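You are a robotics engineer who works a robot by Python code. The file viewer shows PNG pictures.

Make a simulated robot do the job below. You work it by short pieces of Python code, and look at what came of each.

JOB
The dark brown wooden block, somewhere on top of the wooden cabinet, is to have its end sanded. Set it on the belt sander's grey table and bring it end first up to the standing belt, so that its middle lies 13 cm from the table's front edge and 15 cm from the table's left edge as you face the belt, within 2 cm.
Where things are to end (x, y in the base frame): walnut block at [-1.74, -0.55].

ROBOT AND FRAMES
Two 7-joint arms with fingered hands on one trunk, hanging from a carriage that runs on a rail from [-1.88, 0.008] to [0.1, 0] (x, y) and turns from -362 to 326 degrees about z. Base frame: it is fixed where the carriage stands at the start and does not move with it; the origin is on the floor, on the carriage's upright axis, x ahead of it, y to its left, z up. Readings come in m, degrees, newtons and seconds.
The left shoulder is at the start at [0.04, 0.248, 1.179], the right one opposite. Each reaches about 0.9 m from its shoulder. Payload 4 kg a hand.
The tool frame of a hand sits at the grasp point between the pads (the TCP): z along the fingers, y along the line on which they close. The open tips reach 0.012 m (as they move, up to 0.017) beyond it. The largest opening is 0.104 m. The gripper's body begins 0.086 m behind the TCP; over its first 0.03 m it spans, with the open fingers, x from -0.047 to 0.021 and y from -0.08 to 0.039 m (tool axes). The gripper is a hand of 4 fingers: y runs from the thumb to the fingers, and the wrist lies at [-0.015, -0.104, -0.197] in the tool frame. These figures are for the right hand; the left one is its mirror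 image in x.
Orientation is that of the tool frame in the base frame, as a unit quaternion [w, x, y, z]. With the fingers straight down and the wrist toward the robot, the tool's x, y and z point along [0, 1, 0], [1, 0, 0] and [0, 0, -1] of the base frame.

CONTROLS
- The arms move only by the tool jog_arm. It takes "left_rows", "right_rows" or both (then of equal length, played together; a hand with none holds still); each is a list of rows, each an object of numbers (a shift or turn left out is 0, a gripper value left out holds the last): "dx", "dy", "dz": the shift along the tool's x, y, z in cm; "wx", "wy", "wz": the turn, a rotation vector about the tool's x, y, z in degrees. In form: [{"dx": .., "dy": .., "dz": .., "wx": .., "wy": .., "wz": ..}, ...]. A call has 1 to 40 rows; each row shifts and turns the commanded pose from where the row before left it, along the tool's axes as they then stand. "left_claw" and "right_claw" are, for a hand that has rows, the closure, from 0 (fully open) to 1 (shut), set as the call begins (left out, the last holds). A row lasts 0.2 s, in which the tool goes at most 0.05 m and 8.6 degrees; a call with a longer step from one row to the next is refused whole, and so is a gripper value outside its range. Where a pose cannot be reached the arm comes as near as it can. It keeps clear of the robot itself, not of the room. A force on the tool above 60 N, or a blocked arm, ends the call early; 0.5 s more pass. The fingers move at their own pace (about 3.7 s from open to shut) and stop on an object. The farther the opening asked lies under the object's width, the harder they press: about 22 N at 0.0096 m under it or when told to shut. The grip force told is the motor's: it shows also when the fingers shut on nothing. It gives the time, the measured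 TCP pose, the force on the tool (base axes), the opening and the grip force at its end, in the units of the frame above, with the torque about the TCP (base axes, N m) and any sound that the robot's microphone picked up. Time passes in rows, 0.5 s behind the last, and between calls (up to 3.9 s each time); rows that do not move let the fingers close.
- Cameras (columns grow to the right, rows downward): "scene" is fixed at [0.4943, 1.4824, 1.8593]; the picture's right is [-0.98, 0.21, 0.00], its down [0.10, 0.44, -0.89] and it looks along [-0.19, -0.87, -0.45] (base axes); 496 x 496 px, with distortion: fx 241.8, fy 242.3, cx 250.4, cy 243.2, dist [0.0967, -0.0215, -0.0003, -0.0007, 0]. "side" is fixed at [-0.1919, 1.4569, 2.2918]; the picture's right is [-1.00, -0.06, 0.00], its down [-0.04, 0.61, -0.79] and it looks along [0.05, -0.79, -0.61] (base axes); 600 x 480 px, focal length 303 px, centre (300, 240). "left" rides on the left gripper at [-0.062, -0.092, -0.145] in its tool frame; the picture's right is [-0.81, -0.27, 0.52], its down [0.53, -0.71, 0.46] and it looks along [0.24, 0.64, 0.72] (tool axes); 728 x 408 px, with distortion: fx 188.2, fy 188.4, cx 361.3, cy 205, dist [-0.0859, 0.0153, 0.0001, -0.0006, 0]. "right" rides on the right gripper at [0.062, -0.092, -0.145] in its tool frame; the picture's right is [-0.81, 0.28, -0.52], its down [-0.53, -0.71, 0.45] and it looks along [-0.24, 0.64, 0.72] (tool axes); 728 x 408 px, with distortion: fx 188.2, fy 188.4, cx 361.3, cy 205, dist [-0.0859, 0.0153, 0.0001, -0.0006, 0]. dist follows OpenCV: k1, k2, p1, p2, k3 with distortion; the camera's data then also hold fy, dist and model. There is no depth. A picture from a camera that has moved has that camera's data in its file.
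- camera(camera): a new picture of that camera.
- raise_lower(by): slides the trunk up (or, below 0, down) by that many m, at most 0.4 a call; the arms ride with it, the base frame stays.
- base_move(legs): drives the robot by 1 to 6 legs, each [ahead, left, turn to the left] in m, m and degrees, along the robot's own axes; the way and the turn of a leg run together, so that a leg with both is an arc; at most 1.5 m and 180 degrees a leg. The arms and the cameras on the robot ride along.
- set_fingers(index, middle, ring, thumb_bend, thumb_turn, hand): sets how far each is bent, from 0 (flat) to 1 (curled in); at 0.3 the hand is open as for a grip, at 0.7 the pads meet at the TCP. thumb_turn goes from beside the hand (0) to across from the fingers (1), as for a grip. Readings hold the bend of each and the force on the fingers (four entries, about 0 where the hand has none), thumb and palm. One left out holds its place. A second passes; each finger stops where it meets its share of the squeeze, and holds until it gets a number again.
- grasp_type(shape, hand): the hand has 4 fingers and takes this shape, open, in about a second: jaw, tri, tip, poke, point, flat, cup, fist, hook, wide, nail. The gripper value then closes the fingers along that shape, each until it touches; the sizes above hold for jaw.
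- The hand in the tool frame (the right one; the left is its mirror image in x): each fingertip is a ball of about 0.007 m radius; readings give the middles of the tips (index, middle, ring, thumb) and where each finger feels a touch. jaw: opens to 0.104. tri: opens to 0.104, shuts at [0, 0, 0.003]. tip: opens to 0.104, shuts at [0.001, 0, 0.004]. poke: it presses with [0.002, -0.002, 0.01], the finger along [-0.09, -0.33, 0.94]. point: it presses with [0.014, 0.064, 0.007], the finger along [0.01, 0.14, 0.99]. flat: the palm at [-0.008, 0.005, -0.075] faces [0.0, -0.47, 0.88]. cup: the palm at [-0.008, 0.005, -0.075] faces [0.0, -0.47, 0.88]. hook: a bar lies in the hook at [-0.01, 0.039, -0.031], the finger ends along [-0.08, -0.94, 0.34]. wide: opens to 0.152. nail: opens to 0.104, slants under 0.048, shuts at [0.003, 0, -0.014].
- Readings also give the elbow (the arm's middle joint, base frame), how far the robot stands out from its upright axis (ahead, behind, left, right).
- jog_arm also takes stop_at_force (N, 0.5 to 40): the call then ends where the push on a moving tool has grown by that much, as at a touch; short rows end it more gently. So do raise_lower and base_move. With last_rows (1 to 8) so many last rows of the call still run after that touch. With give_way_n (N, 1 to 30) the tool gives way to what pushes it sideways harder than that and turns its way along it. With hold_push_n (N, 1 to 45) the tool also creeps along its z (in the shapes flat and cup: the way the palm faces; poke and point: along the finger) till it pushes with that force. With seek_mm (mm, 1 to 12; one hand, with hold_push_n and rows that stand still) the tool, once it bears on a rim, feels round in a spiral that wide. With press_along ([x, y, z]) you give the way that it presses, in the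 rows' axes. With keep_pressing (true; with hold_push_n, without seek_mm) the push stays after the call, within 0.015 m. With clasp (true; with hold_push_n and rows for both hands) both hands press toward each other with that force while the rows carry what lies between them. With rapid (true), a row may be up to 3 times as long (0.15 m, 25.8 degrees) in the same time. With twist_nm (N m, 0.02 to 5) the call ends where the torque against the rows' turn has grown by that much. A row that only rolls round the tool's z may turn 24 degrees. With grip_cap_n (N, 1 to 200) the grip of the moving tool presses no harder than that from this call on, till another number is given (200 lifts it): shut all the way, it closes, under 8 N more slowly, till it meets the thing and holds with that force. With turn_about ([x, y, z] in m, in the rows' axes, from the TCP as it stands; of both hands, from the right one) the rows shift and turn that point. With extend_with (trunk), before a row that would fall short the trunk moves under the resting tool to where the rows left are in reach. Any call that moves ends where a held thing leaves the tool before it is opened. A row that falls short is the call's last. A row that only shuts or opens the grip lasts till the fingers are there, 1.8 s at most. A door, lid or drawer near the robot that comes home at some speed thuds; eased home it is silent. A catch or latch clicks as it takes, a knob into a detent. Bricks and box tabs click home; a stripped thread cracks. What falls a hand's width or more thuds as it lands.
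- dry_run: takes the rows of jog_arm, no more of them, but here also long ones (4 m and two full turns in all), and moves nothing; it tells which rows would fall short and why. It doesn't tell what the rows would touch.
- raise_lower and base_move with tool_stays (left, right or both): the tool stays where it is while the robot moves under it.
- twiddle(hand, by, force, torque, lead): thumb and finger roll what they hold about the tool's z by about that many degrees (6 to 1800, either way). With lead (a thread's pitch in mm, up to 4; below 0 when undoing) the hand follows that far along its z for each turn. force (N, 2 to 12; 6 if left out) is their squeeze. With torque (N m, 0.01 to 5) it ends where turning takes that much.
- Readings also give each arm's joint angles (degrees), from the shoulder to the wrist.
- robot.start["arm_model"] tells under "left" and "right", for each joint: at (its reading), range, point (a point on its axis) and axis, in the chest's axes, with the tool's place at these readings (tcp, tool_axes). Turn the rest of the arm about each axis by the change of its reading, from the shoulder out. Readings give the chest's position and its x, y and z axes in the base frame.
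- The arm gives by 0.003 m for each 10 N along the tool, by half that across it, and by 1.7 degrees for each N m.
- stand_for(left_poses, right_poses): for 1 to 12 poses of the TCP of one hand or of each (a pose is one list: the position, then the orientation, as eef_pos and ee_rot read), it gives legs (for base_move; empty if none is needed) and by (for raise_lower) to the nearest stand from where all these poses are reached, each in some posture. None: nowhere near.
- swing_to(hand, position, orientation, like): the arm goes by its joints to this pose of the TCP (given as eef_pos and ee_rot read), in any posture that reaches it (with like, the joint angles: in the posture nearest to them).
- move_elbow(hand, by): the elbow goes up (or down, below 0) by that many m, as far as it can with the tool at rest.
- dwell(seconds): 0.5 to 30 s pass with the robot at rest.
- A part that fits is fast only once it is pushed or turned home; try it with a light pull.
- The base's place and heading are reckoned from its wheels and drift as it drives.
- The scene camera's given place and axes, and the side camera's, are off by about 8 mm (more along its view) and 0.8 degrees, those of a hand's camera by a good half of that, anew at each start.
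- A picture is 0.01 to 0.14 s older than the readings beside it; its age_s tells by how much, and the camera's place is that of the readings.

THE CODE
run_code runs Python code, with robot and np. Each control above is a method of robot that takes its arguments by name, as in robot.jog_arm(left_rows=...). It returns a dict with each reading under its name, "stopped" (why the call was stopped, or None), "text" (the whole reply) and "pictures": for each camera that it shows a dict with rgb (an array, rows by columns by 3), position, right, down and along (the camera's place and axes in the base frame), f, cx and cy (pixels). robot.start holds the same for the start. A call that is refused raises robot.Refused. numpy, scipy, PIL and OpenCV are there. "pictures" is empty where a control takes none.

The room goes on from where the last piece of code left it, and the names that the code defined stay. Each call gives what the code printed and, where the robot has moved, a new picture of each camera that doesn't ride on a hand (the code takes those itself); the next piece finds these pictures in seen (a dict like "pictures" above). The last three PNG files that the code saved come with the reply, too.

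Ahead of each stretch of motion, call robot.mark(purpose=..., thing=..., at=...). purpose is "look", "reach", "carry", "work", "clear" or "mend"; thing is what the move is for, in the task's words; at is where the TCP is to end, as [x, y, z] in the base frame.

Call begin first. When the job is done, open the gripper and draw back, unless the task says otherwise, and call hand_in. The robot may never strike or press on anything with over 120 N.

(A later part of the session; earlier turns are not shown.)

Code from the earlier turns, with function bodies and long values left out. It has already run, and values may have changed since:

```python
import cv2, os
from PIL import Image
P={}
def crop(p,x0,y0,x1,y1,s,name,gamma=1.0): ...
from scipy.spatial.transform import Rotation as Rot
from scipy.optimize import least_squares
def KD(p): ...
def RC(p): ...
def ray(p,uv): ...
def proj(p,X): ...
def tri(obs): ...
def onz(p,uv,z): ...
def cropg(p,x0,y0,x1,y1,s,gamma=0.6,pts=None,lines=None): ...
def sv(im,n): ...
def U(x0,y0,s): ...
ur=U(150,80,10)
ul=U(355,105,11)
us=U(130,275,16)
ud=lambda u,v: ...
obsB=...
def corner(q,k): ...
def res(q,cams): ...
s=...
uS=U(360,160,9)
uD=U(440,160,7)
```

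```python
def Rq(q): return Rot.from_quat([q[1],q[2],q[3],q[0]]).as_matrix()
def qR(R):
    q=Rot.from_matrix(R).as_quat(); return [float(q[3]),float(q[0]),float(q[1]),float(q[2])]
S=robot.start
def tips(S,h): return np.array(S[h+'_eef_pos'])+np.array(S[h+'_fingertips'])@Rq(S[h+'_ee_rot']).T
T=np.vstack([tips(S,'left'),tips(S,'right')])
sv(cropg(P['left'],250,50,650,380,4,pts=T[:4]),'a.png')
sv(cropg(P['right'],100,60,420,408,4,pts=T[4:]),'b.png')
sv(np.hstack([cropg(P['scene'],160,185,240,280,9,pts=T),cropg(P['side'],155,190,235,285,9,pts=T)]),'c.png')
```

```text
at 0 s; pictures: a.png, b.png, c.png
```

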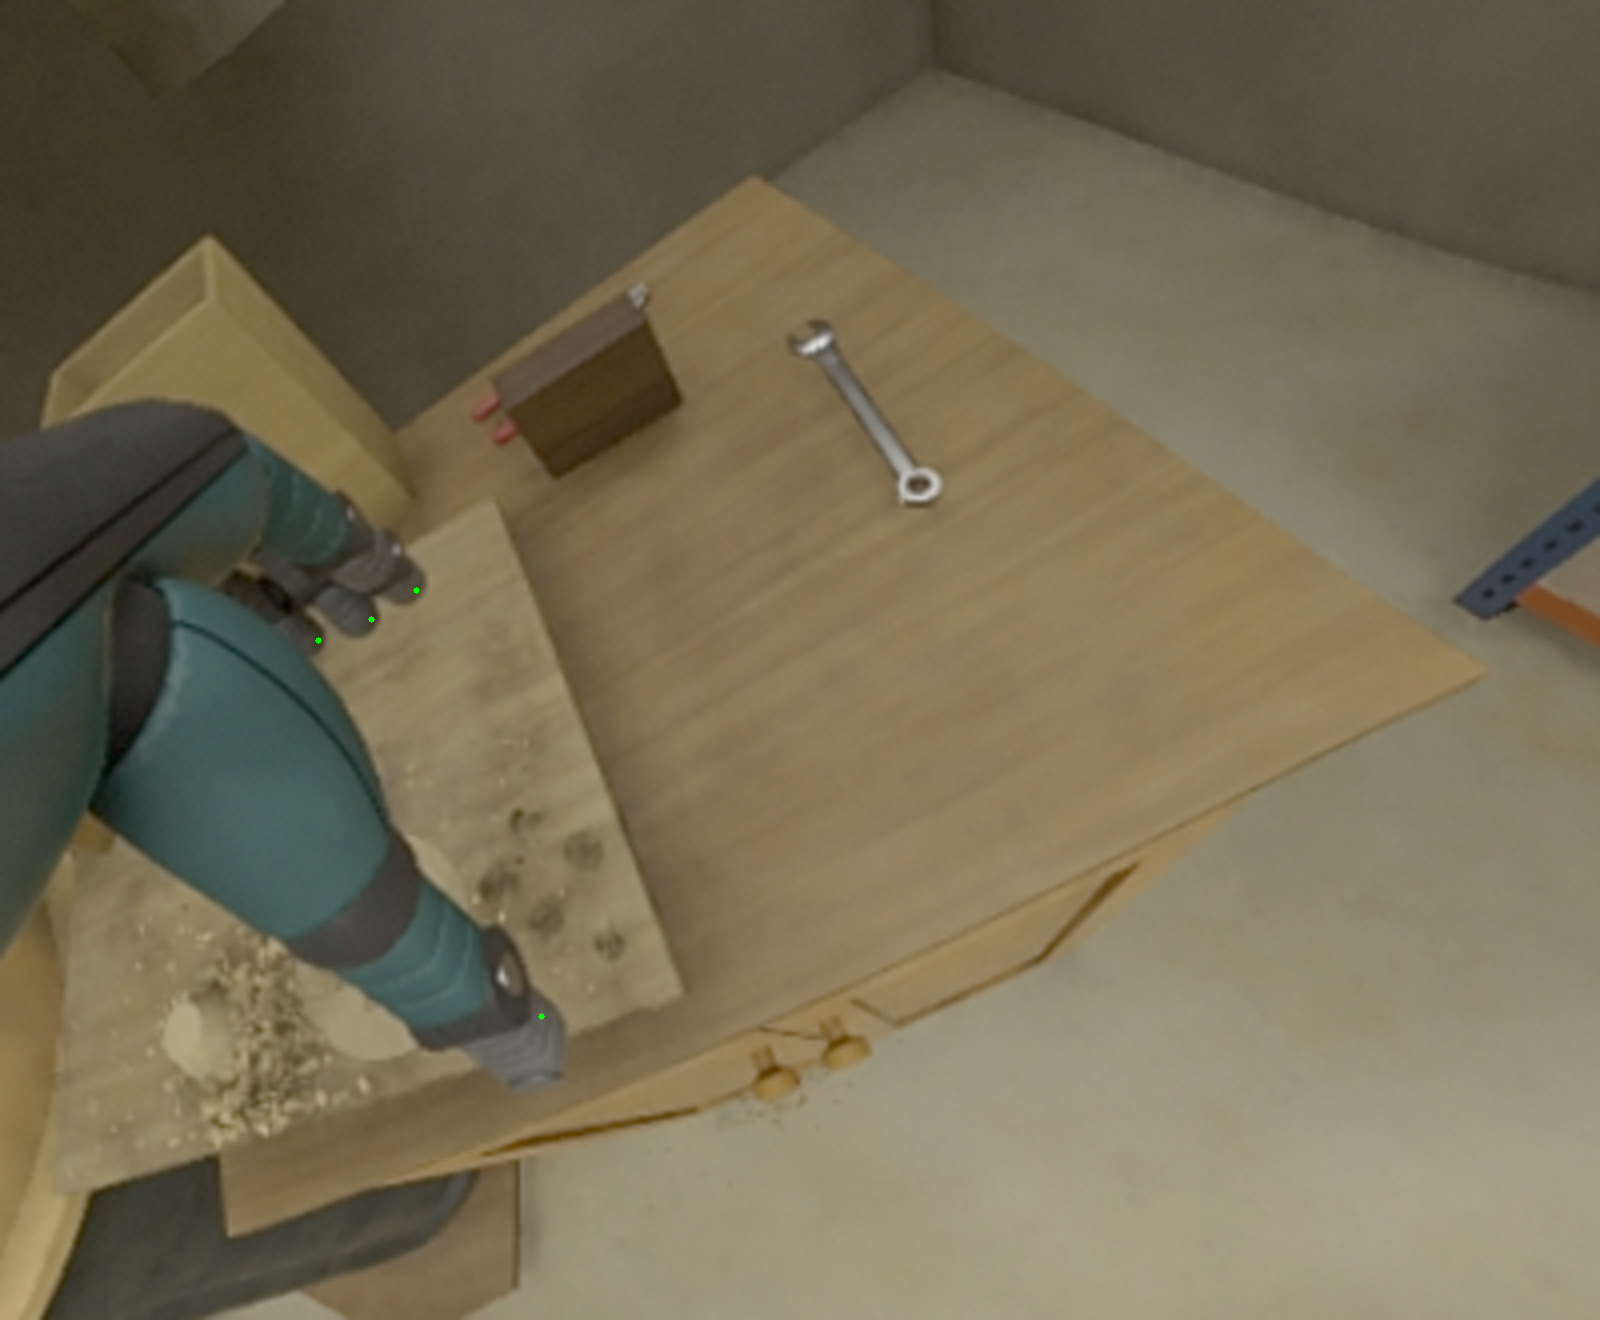

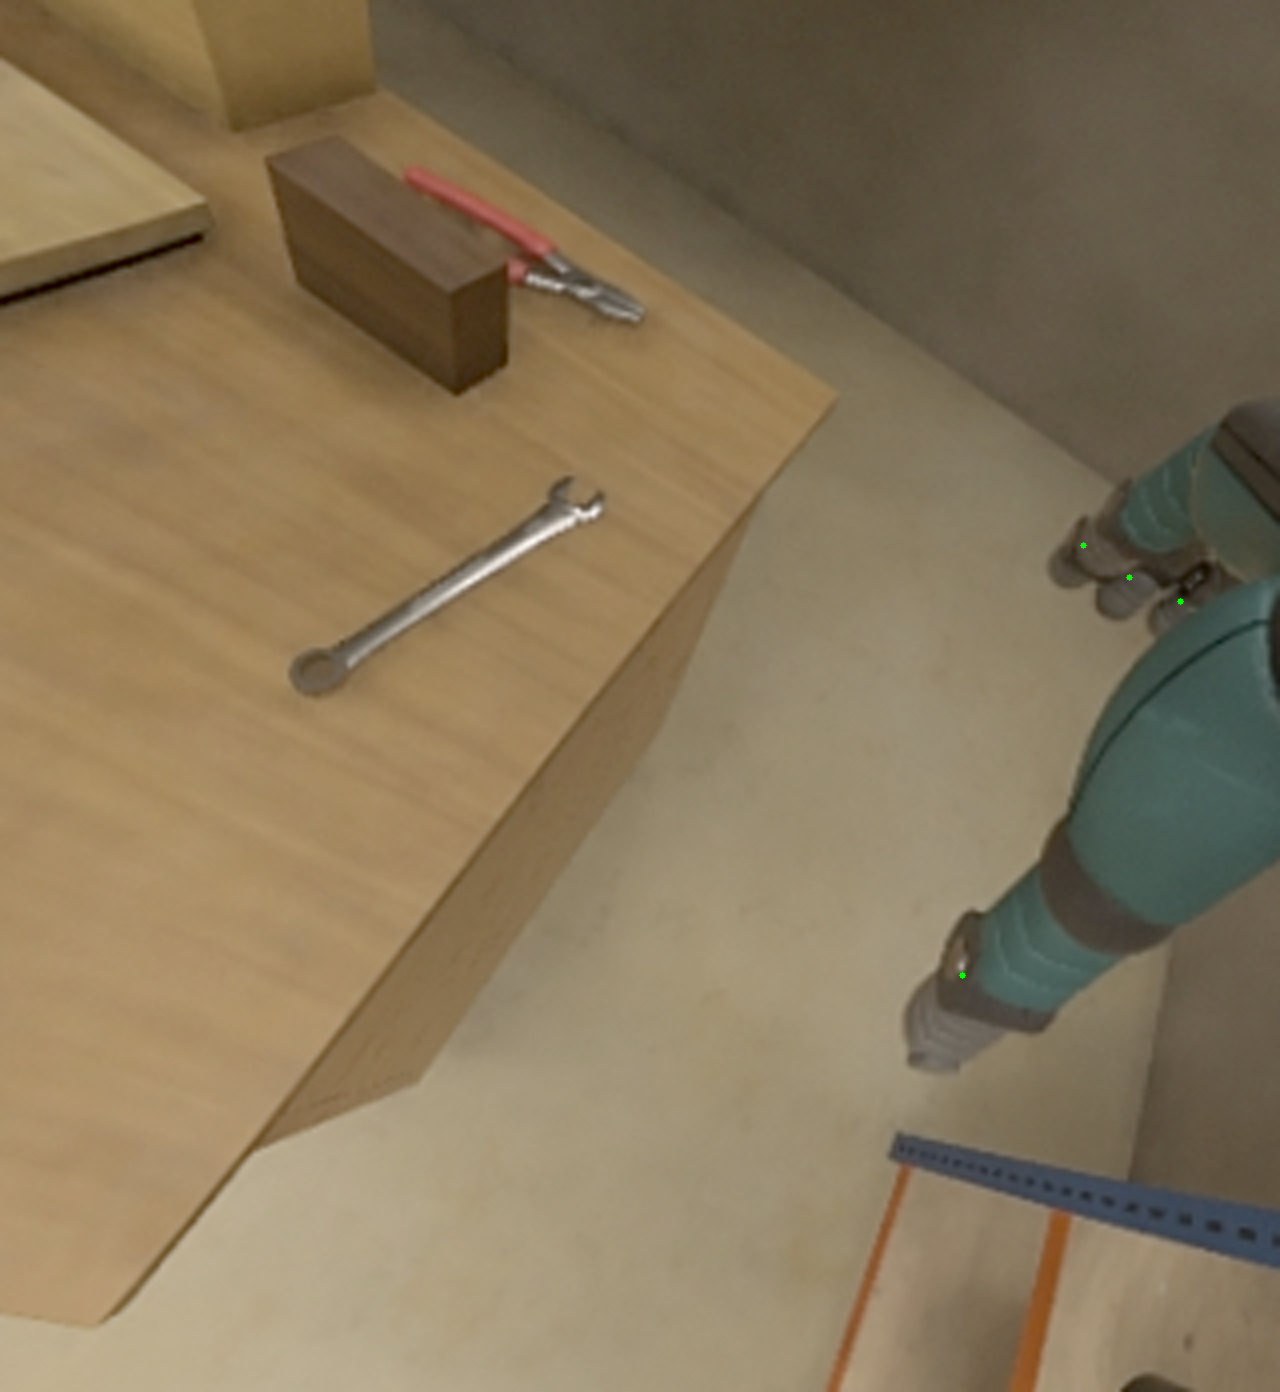

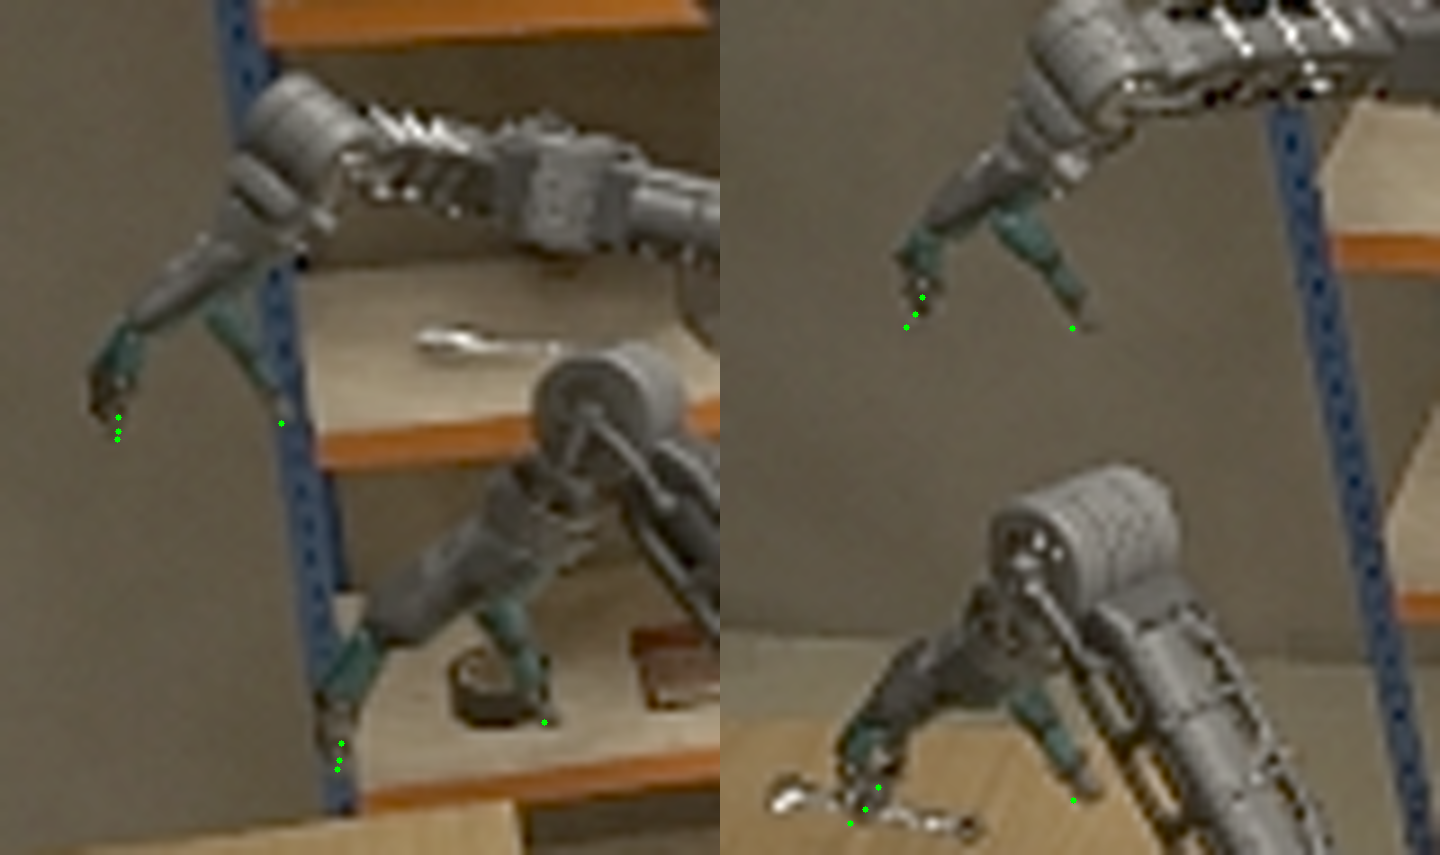

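```python
L4=U(250,50,4);R4=U(100,60,4);S6=U(70,260,6);D6=U(50,250,6);H2=U(0,0,2)
pts={
'cabFR':{'left':L4(755,176),'right':R4(839,394),'scene':S6(358,150),'side':D6(528,115)},
'cabNR':{'left':L4(1486,670),'right':R4(97,1326),'scene':S6(880,85)},
'cabNL':{'left':L4(229,1236),'scene':S6(955,595),'side':D6(778,714)},
'brdFR':{'left':L4(495,501),'right':R4(206,202),'scene':S6(487,311),'side':D6(535,326)},
'brdNR':{'left':L4(682,993),'scene':S6(885,265),'side':D6(882,368)},
'brdNL':{'left':L4(58,1194),'scene':S6(895,750),'side':D6(643,850)},
'ring':{'left':L4(918,485),'right':R4(318,669),'scene':S6(697,157),'side':D6(793,190)},
'boxTNR':{'left':L4(215,297),'scene':S6(328,177),'side':D6(340,214)},
'boxTFR':{'left':L4(210,234),'scene':S6(186,192),'side':D6(230,210)},
'boxBNR':{'left':L4(416,500),'right':R4(232,131)},
'knob1':{'left':L4(846,1050),'scene':S6(934,383),'side':D6(965,465)},
'knob2':{'left':L4(775,1081),'scene':S6(939,420),'side':D6(947,502)},
'room':{'left':L4(935,68),'side':D6(332,47)},
'FL':{'scene':uS(548,485),'side':uD(476,515)},'FR':{'scene':uS(762,455),'side':uD(745,521)},'BL':{'scene':uS(378,415),'side':uD(380,388)},
'bFL':{'scene':uS(380,690),'side':uD(287,673)},'bFR':{'scene':uS(853,632),'side':uD(843,692)},'bBL':{'scene':uS(135,553),'side':uD(157,458)},
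'roller':{'scene':uS(543,153),'side':uD(585,160)},'red':{'scene':uS(735,438),'side':uD(740,480)},'sknob':{'scene':uS(677,140),'side':uD(742,162)},
'roller2':{'scene':uS(427,512),'side':uD(422,487)},'dust':{'scene':uS(585,438),'side':uD(558,460)},
'footFR':{'scene':uS(585,1136),'side':uD(497,1092)},'footBL':{'scene':uS(68,1037),'side':uD(25,890)},
}
hand={ # mirror pairs
'screw':(H2(290,437),None),
'tipi':(L4(402,582),R4(1072,566)),'tipm':(L4(354,615),R4(1118,598)),
}
tipc={'tipi':np.array([-0.0058,0.058,0.0032]),'tipm':np.array([0.0111,0.059,0.004])}
def adj(p,d):
    q=dict(p);R=RC(p)
    R2=Rot.from_rotvec(d[3:]).as_matrix()@R
    q['right'],q['down'],q['along']=R2;q['position']=np.array(p['position'])+R.T@d[:3];return q
cams=['scene','side','left','right'];names=list(pts)
X0=np.array([tri([(P[c],uv) for c,uv in pts[n].items()])[0] for n in names])
def unpack(v):
    return {c:v[6*i:6*i+6] for i,c in enumerate(cams)},v[24:31],dict(zip(names,v[31:].reshape(-1,3)))
def resBA(v):
    d,q,X=unpack(v);Q={c:adj(P[c],d[c]) for c in cams};r=[]
    for c in cams:
        k=1 if c in('scene','side') else .6
        r+=[d[c][:3]/(.006*k),d[c][3:]/np.radians(.55*k)]
    for k,o in obsB.items():
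        for c,uv in o.items(): r.append((proj(Q[c],corner(q,k))[0]-uv)/.5)
    for n in names:
        for c,uv in pts[n].items(): r.append((proj(Q[c],X[n])[0]-uv)/.5)
    for n in tipc:
        for h,uv,m in(('left',hand[n][0],1),('right',hand[n][1],-1)):
            Xw=np.array(S[h+'_eef_pos'])+Rq(S[h+'_ee_rot'])@(tipc[n]*[m,1,1]);r.append((proj(Q[h],Xw)[0]-uv)/2)
    r.append(np.array([X['room'][2],X['footFR'][2],X['footBL'][2]])/.004)
    r.append(np.array([X['cabFR'][2]-q[2],X['cabNR'][2]-q[2],X['cabNL'][2]-q[2],X['boxBNR'][2]-q[2],X['FL'][2]-X['FR'][2],X['FL'][2]-X['BL'][2],X['FL'][2]-X['dust'][2],X['bFL'][2]-X['bFR'][2],X['bFL'][2]-X['bBL'][2],X['brdFR'][2]-X['brdNR'][2],X['brdNL'][2]-X['brdNR'][2]])/.001)
    return np.concatenate(r)
sol=least_squares(resBA,np.concatenate([np.zeros(24),s.x,X0.ravel()]),loss='soft_l1',f_scale=2,x_scale=.01)
dC,qB,X=unpack(sol.x)
np.set_printoptions(precision=4,suppress=True)
for c in cams: print(c,dC[c][:3],np.degrees(dC[c][3:]))
print(qB,np.degrees(qB[3]),np.sqrt(np.mean(sol.fun**2)),np.abs(sol.fun).max())
for n in names: print(n,X[n])
Q={c:adj(P[c],dC[c]) for c in cams}
sv(cropg(P['side'],180,70,440,320,5),'a.png');sv(cropg(P['scene'],160,110,350,320,6),'b.png');sv(cropg(P['scene'],0,0,496,496,2),'c.png')
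```

```text
scene [ 0.0001 -0.0081  0.0088] [ 0.4114 -0.0193 -0.3196]
side [-0.0033 -0.0006 -0.0092] [-0.1497  0.0187  0.614 ]
left [ 0.0038 -0.0002  0.0038] [ 0.7668  0.0135 -0.2477]
right [ 0.0021 -0.0045  0.    ] [-0.2752 -0.2855 -0.1683]
[ 0.8196  0.276   0.9054 -0.071   0.0374  0.1077  0.0824] -4.066791206708645 0.6253423491285813 2.6898773171423045
cabFR [0.9746 0.0556 0.905 ]
cabNR [0.4298 0.0582 0.9054]
cabNL [0.4325 0.7256 0.9046]
brdFR [0.8008 0.3741 0.9319]
brdNR [0.4529 0.4005 0.932 ]
brdNL [0.4865 0.8504 0.9316]
ring [0.6321 0.1597 0.9136]
boxTNR [0.8717 0.437  1.1438]
boxTFR [0.97   0.4332 1.1442]
boxBNR [0.8735 0.4386 0.9057]
knob1 [0.4135 0.3645 0.7441]
knob2 [0.4137 0.4128 0.7462]
room [ 2.1908 -1.0055  0.0002]
FL [-1.6087 -0.4256  0.9868]
FR [-1.889  -0.4417  0.9867]
BL [-1.6156 -0.6704  0.9868]
bFL [-1.517  -0.4551  0.7375]
bFR [-2.1346 -0.4681  0.7375]
bBL [-1.5229 -0.8814  0.7375]
roller [-1.7048 -0.6578  1.2837]
red [-1.938  -0.5257  0.9773]
sknob [-1.8556 -0.648   1.291 ]
roller2 [-1.7052 -0.6539  0.8633]
dust [-1.7492 -0.5348  0.987 ]
footFR [-2.0751 -0.4874 -0.0001]
footBL [-1.5546 -0.8203  0.0009]
at 0 s; pictures: a.png, b.png, c.png
```

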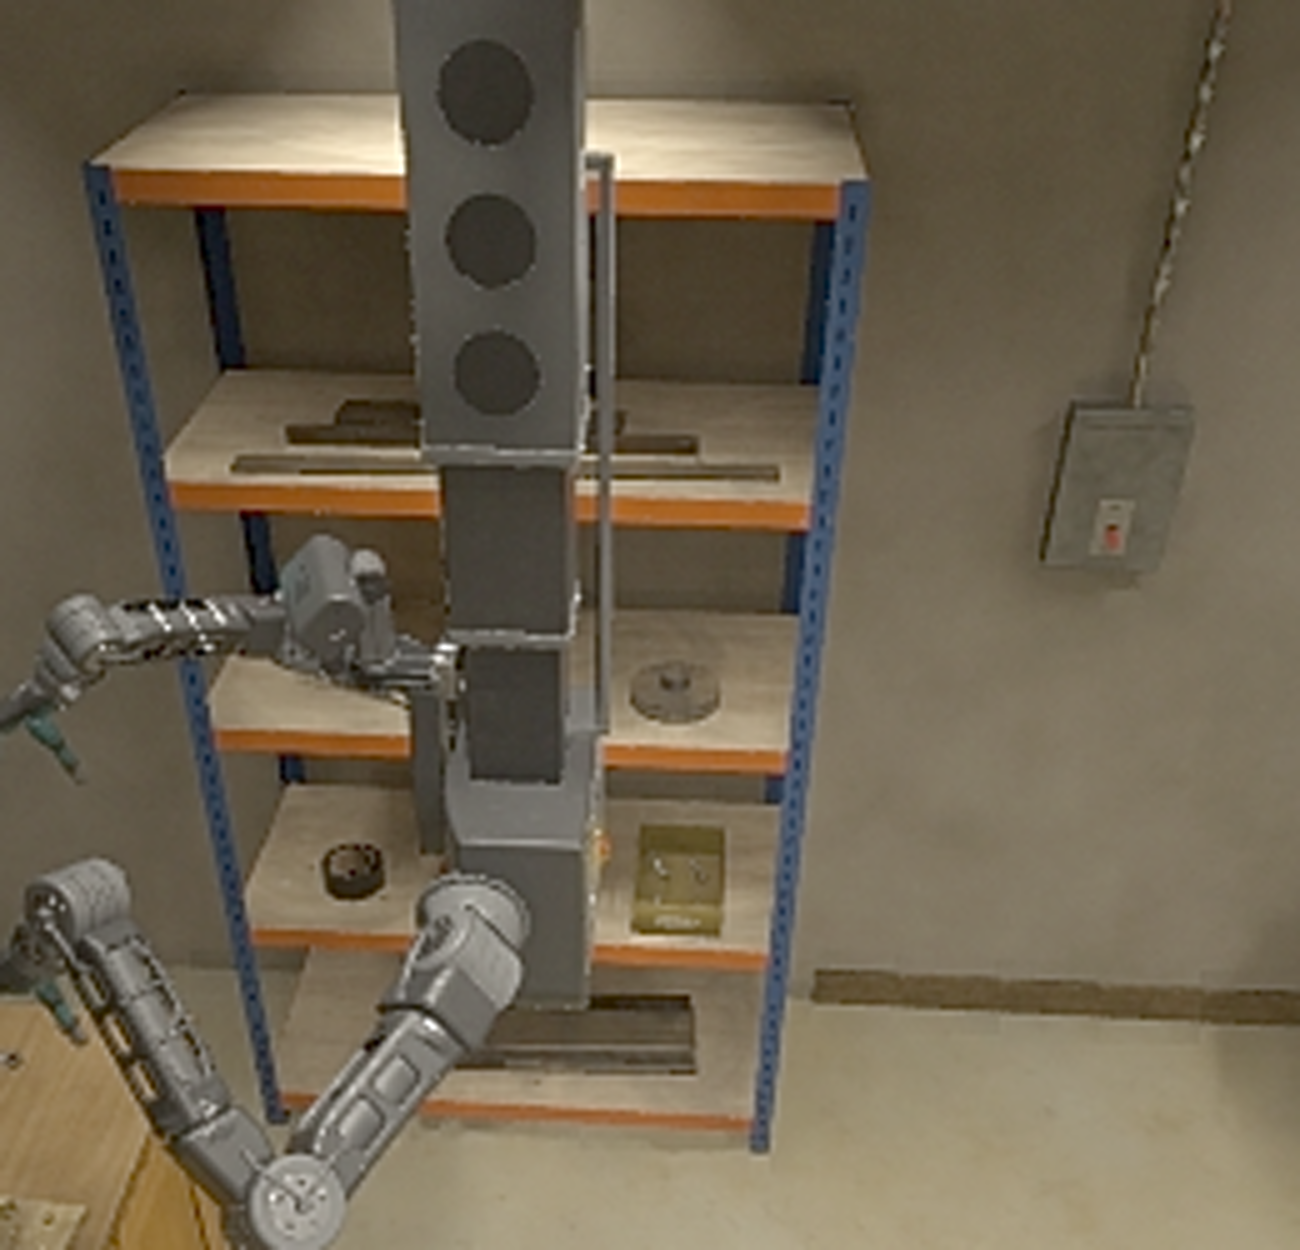

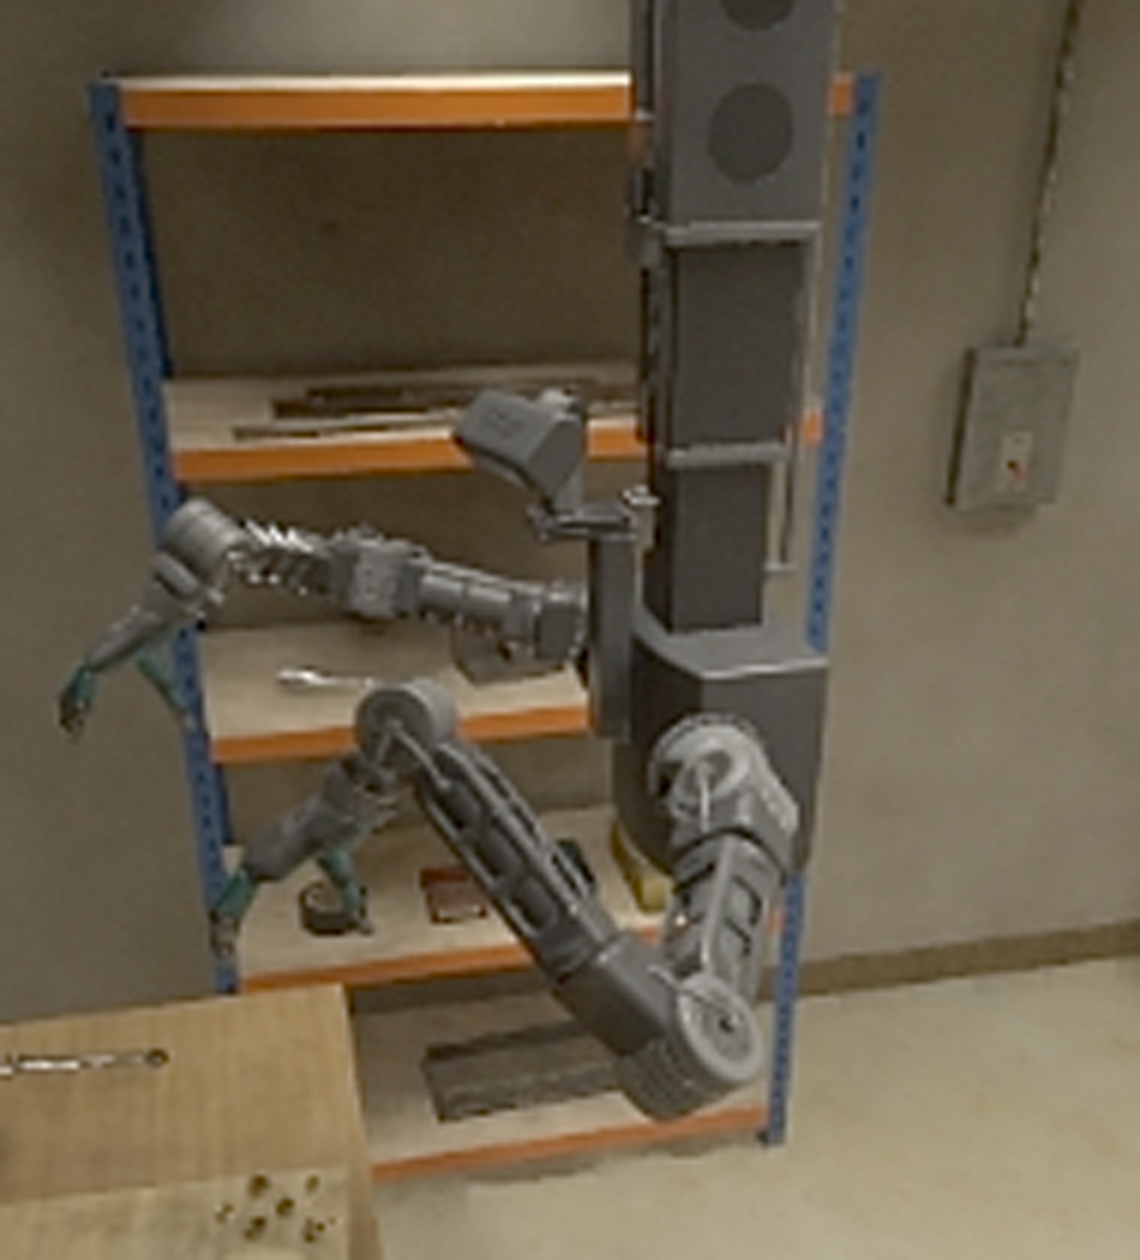

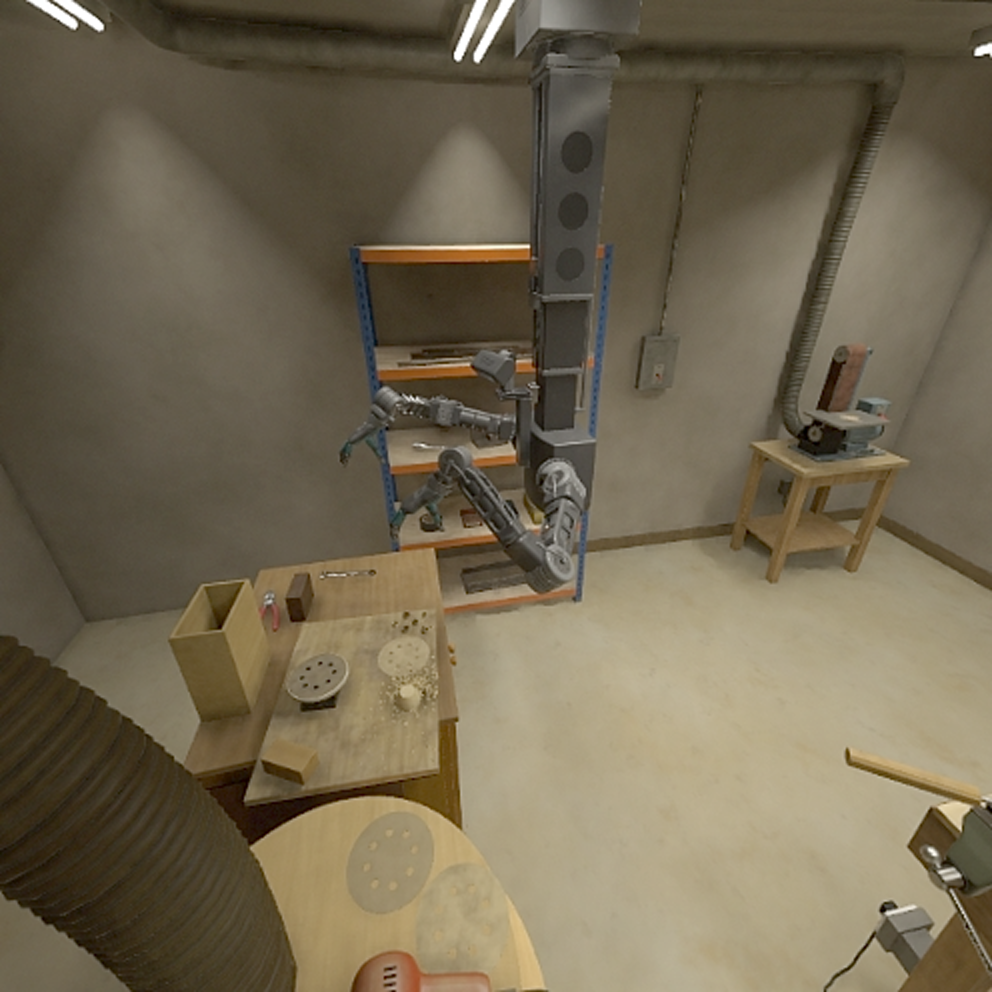

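```python
A5=U(180,70,5);B6=U(160,110,6)
for n,a,b in [('shelf top L',B6(90,84),A5(85,165)),('shelf top R',B6(882,73),A5(870,182)),('foot R',B6(782,1145),A5(768,1152)),('ebox',B6(1057,500),A5(1157,572)),('stick',H2(848,757),np.array([299,445.]))]:
    print(n,tri([(Q['scene'],a),(Q['side'],b)]))
print('room corner',onz(Q['side'],uD(745,845),0))
print('switch box',tri([(Q['scene'],uS(770,370)),(Q['side'],uD(800,415))]),tri([(Q['scene'],uS(628,353)),(Q['side'],uD(668,370))]))
def Rz(a): return Rot.from_euler('z',a,degrees=True).as_matrix()
R0=np.array([[0,1,0],[1,0,0],[0,0,-1.]])
def rows_path(p0,Ra,poses):
    rows=[];p=np.array(p0,float);R=Ra
    for pn,Rn in poses:
        d=R.T@(np.array(pn)-p)*100;w=np.degrees(Rot.from_matrix(R.T@Rn).as_rotvec())
        rows.append(dict(dx=float(d[0]),dy=float(d[1]),dz=float(d[2]),wx=float(w[0]),wy=float(w[1]),wz=float(w[2])));p=np.array(pn,float);R=Rn
    return rows
Rg=Rz(-4.2)@R0
g=np.array([0.821,0.29,0.965])
print(robot.stand_for(left_poses=[list(g)+qR(Rg),list(g+[0,0,.12])+qR(Rg)])['text'])
print(robot.dry_run(left_rows=rows_path(S['left_eef_pos'],Rq(S['left_ee_rot']),[(g+[0,0,.1],Rg),(g,Rg)]))['text'])
print(robot.dry_run(left_rows=rows_path(S['left_eef_pos'],Rq(S['left_ee_rot']),[(g+[-.1,0,.1],Rg),(g+[-.1,0,0],Rg)]))['text'])
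```

```text
shelf top L (array([ 0.6002, -0.5564,  1.8036]), [array([0.1, 0.1]), array([-0.1, -0.1])])
shelf top R (array([-0.3959, -0.5429,  1.8095]), [array([-0. , -0.1]), array([0. , 0.1])])
foot R (array([-0.4069, -0.5649, -0.0079]), [array([-0., -0.]), array([0., 0.])])
ebox (array([-0.9939, -0.931 ,  1.102 ]), [array([0., 0.]), array([-0. , -0.1])])
stick (array([-0.1697,  1.0667,  1.0881]), [array([0.2, 0.3]), array([-0. , -0.3])])
room corner [-2.6827 -0.9965  0.    ]
switch box (array([-1.9864, -0.5572,  1.0427]), [array([-0.1, -0.1]), array([0.1, 0.2])]) (array([-1.892 , -0.6419,  1.0442]), [array([0.1, 0.1]), array([-0.1, -0.1])])
legs: [[0.0966, -0.0004, 0.0], [0.0, 0.0, -15.0]]
by: 0.0
left hand would fall short: row 1, 2 (row 1: the arm is stretched; short by 0.008 m and 0.0 degrees; no clear posture reaches the last pose from here; it does with the tool turned by [20.0, -23.0, 0.0] degrees about the base axes; with extend_with the robot looks for a place from which the rows are in reach)
left fingertips at the last pose, as now bent (base frame): [[0.878, 0.281, 0.961], [0.88, 0.297, 0.96], [0.882, 0.314, 0.964], [0.761, 0.295, 0.962]]
every row is in reach
left fingertips at the last pose, as now bent (base frame): [[0.778, 0.281, 0.961], [0.78, 0.297, 0.96], [0.782, 0.314, 0.964], [0.661, 0.295, 0.963]]
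at 0 s; pictures: scene, side
```

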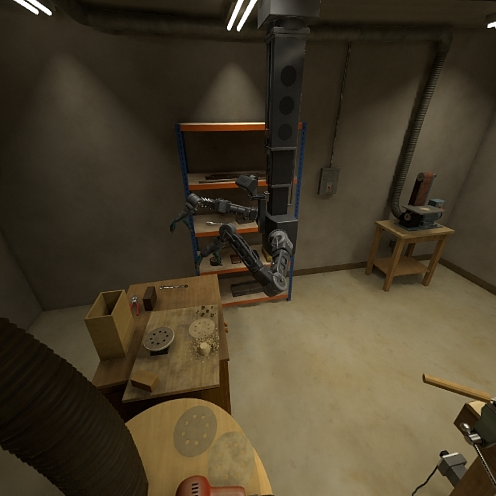

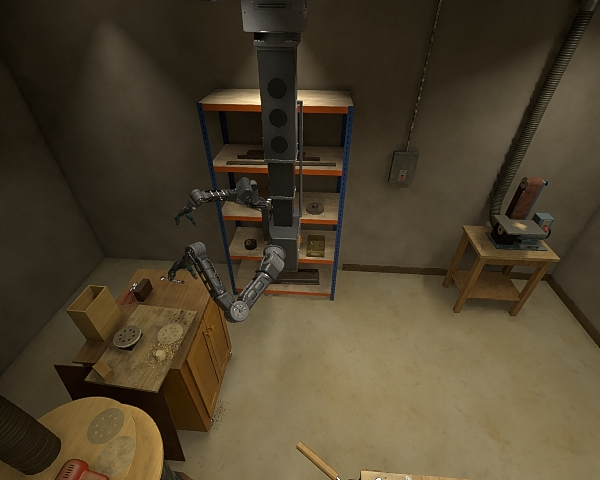

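```python
from scipy.spatial.transform import Slerp
def Rx(a): return Rot.from_euler('x',a,degrees=True).as_matrix()
def curve(st,h,ctrl,Rend,n,ease=True):
    p0=np.array(st[h+'_eef_pos']);Ra=Rq(st[h+'_ee_rot'])
    if Rend is None: Rend=Ra
    sl=Slerp([0,1],Rot.from_matrix([Ra,Rend]));C=[p0]+[np.array(c,float) for c in ctrl];poses=[]
    for i in range(1,n+1):
        t=i/n
        if ease: t=.5*t+.5*(3*t*t-2*t**3)
        c=C
        while len(c)>1: c=[a*(1-t)+b*t for a,b in zip(c[:-1],c[1:])]
        poses.append((c[0],sl(min(t,1)).as_matrix()))
    return rows_path(p0,Ra,poses)
def show(r,keys=('left_eef_pos','left_ee_rot','left_force','left_ft_torque','left_finger_gap','left_finger_force','left_finger forces','left_fingertips','left_joint angles','left_elbow','right_eef_pos','robot x, y, heading','chest position','stands out')):
    print('stopped:',r['stopped'],'t',r['t'])
    for k in keys: print(' ',k,r.get(k))
Rg=Rz(-4.3)@Rx(10)@R0
g=np.array([qB[0],qB[1],qB[2]+qB[6]-.022])+Rz(-4.3)@[0,-.012,0]
pre=g-Rg[:,2]*.075
robot.mark(purpose='reach',thing='dark brown wooden block',at=[float(v) for v in g])
st=robot.base_move(legs=[[0.09,0,0]]);show(st)
if st['stopped'] is None:
    rows=curve(st,'left',[pre+[-.03,0,.09],pre],Rg,11)
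    d=robot.dry_run(left_rows=rows);print(d['text'])
    if 'every row' in d['text']:
        st=robot.jog_arm(left_rows=rows,left_claw=0.2);show(st)
st1=st
P1={c:robot.camera(camera=c)['pictures'][c] for c in ['left','right']}
def boxlines(q):
    ks=[(a,b,c) for a in(-1,1) for b in(-1,1) for c in(0,1)]
    return [(corner(q,a),corner(q,b)) for a in ks for b in ks if a<b and sum(x!=y for x,y in zip(a,b))==1]
sv(cropg(adj(P1['left'],dC['left']),250,130,500,380,5,lines=boxlines(qB)),'a.png')
sv(cropg(P1['left'],250,130,500,380,5),'b.png')
sv(cropg(adj(P1['right'],dC['right']),0,0,400,300,3,lines=boxlines(qB),pts=tips(st,'left')),'c.png')
```

```text
stopped: None t 1.4
  left_eef_pos [0.5713, 0.3758, 1.1731]
  left_ee_rot [0.0, 0.707, 0.707, 0.001]
  left_force [0.3, 0.1, -0.4]
  left_ft_torque [0.01, 0.01, -0.01]
  left_finger_gap 0.1036
  left_finger_force 0.1
  left_finger forces [0.0, 0.1, 0.1, 0.1, 0.0, 0.0]
  left_fingertips [[-0.0057, 0.0577, 0.0035], [0.0111, 0.0591, 0.0045], [0.0277, 0.0597, -0.0003], [-0.0004, -0.0593, 0.0021]]
  left_joint angles [55.0, 64.5, -14.0, 115.6, 70.0, -105.0, 30.1]
  left_elbow [0.2643, 0.5369, 1.1198]
  right_eef_pos [0.7219, -0.0699, 1.1839]
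  robot x, y, heading [0.0945, -0.0032, -0.3]
  chest position [0.09, 0.0013, 1.1796]
  stands out [0.709, 0.094, 0.619, 0.431]
every row is in reach
left fingertips at the last pose, as now bent (base frame): [[0.874, 0.242, 1.036], [0.876, 0.259, 1.038], [0.878, 0.275, 1.044], [0.757, 0.256, 1.038]]
stopped: None t 4.1
  left_eef_pos [0.8167, 0.2518, 1.0389]
  left_ee_rot [-0.059, 0.731, 0.677, 0.064]
  left_force [0.1, -0.2, -0.5]
  left_ft_torque [0.0, 0.04, 0.02]
  left_finger_gap 0.0844
  left_finger_force 0.0
  left_finger forces [0.0, 0.0, 0.1, 0.0, 0.1, 0.0]
  left_fingertips [[-0.0061, 0.0493, 0.0042], [0.0109, 0.0484, 0.0043], [0.027, 0.0498, 0.0], [0.0002, -0.0489, 0.0028]]
  left_joint angles [71.3, 28.5, -47.5, 71.7, 38.4, -83.7, 19.2]
  left_elbow [0.4164, 0.3812, 1.1021]
  right_eef_pos [0.7219, -0.0699, 1.1836]
  robot x, y, heading [0.0949, -0.0032, -0.3]
  chest position [0.0883, -0.0003, 1.1801]
  stands out [0.801, 0.094, 0.466, 0.431]
at 4 s; pictures: scene, side, a.png, b.png, c.png
```

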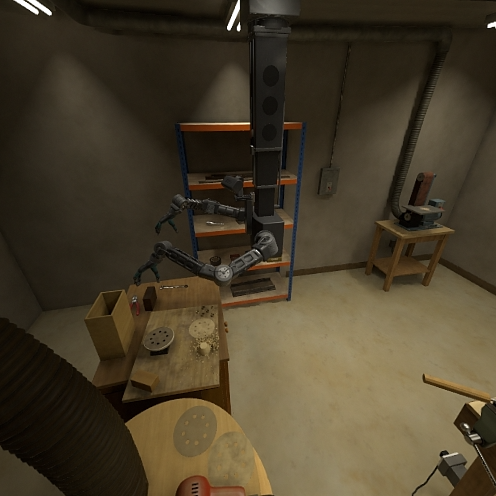

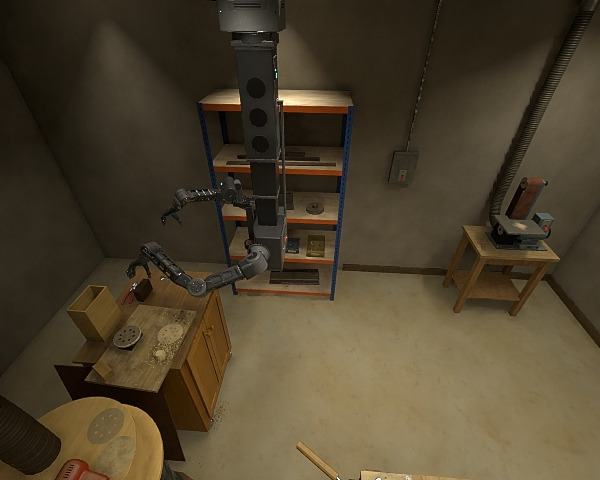

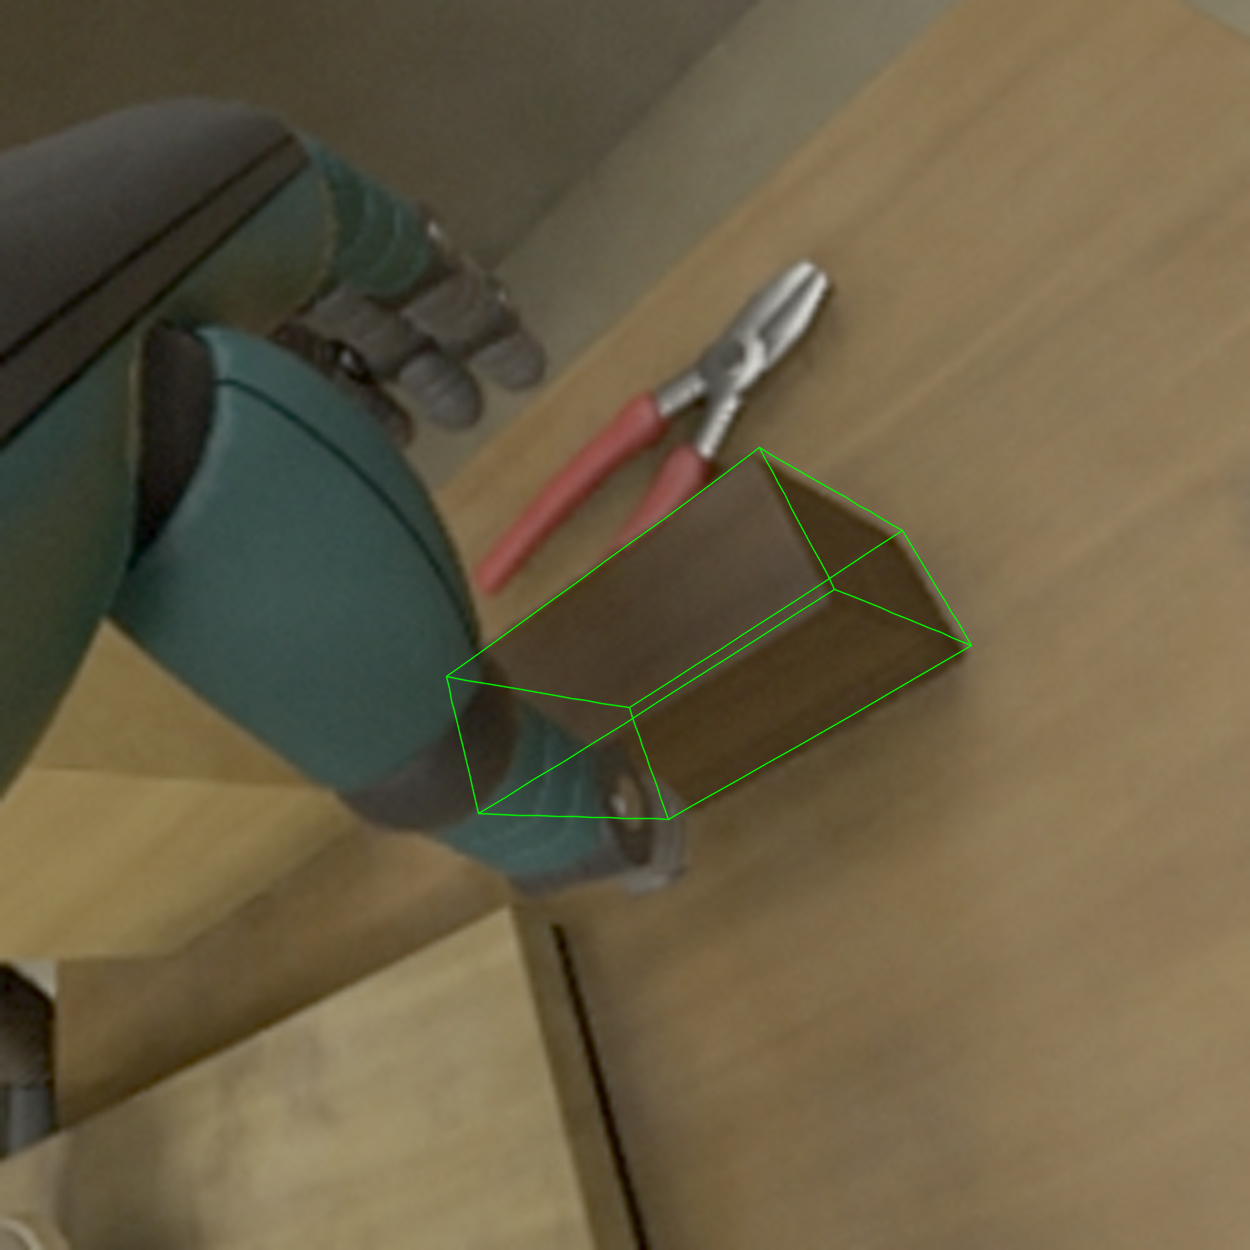

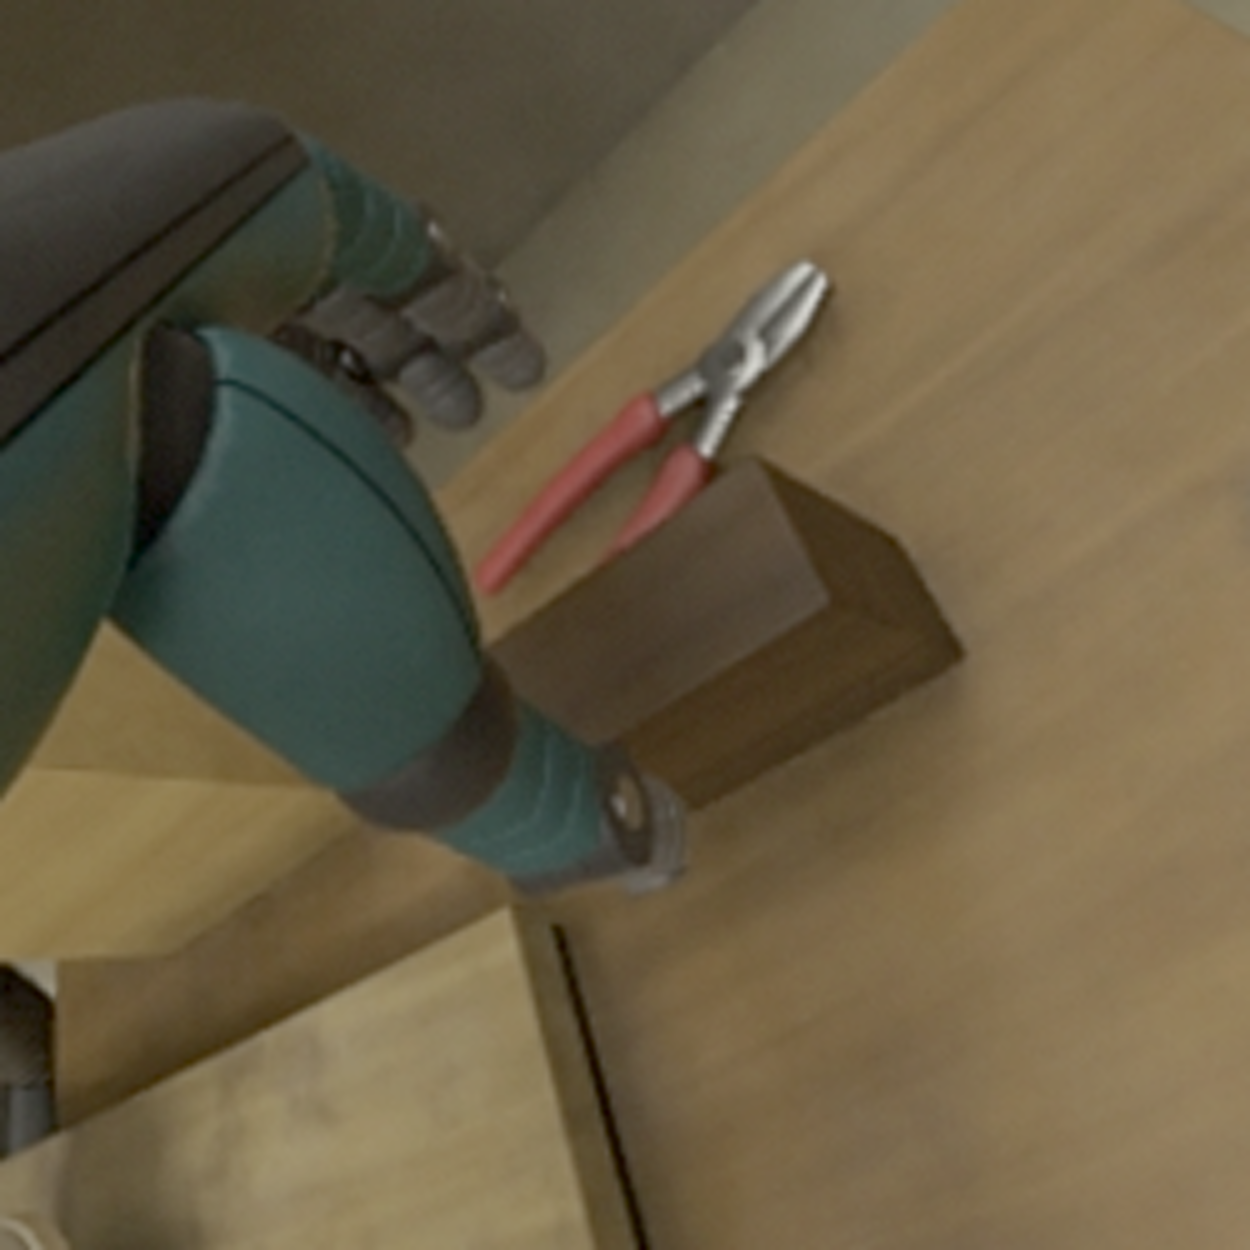

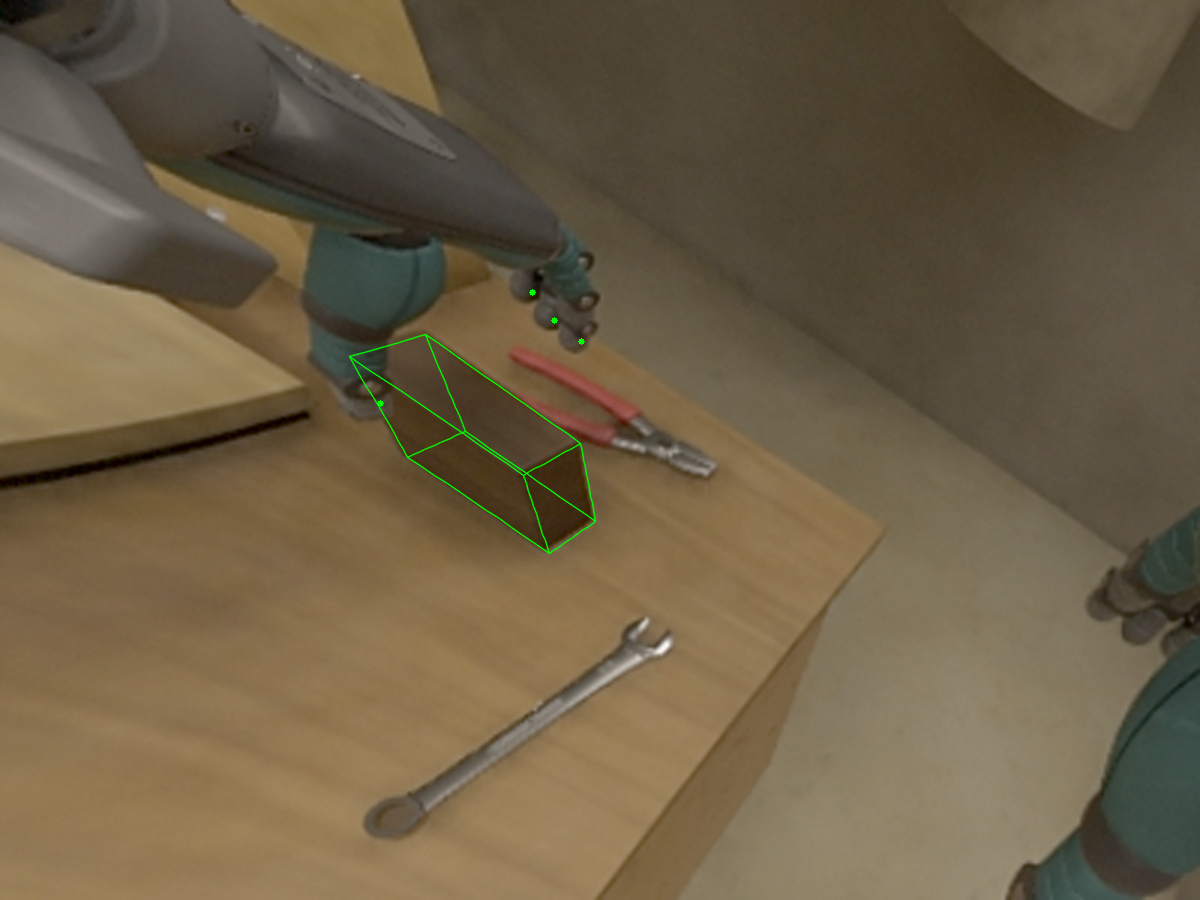

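```python
sv(cropg(P1['left'],400,40,728,408,4),'a.png')
sv(cropg(P1['right'],90,70,310,290,6),'b.png')
```

```text
at 4 s; pictures: a.png, b.png
```

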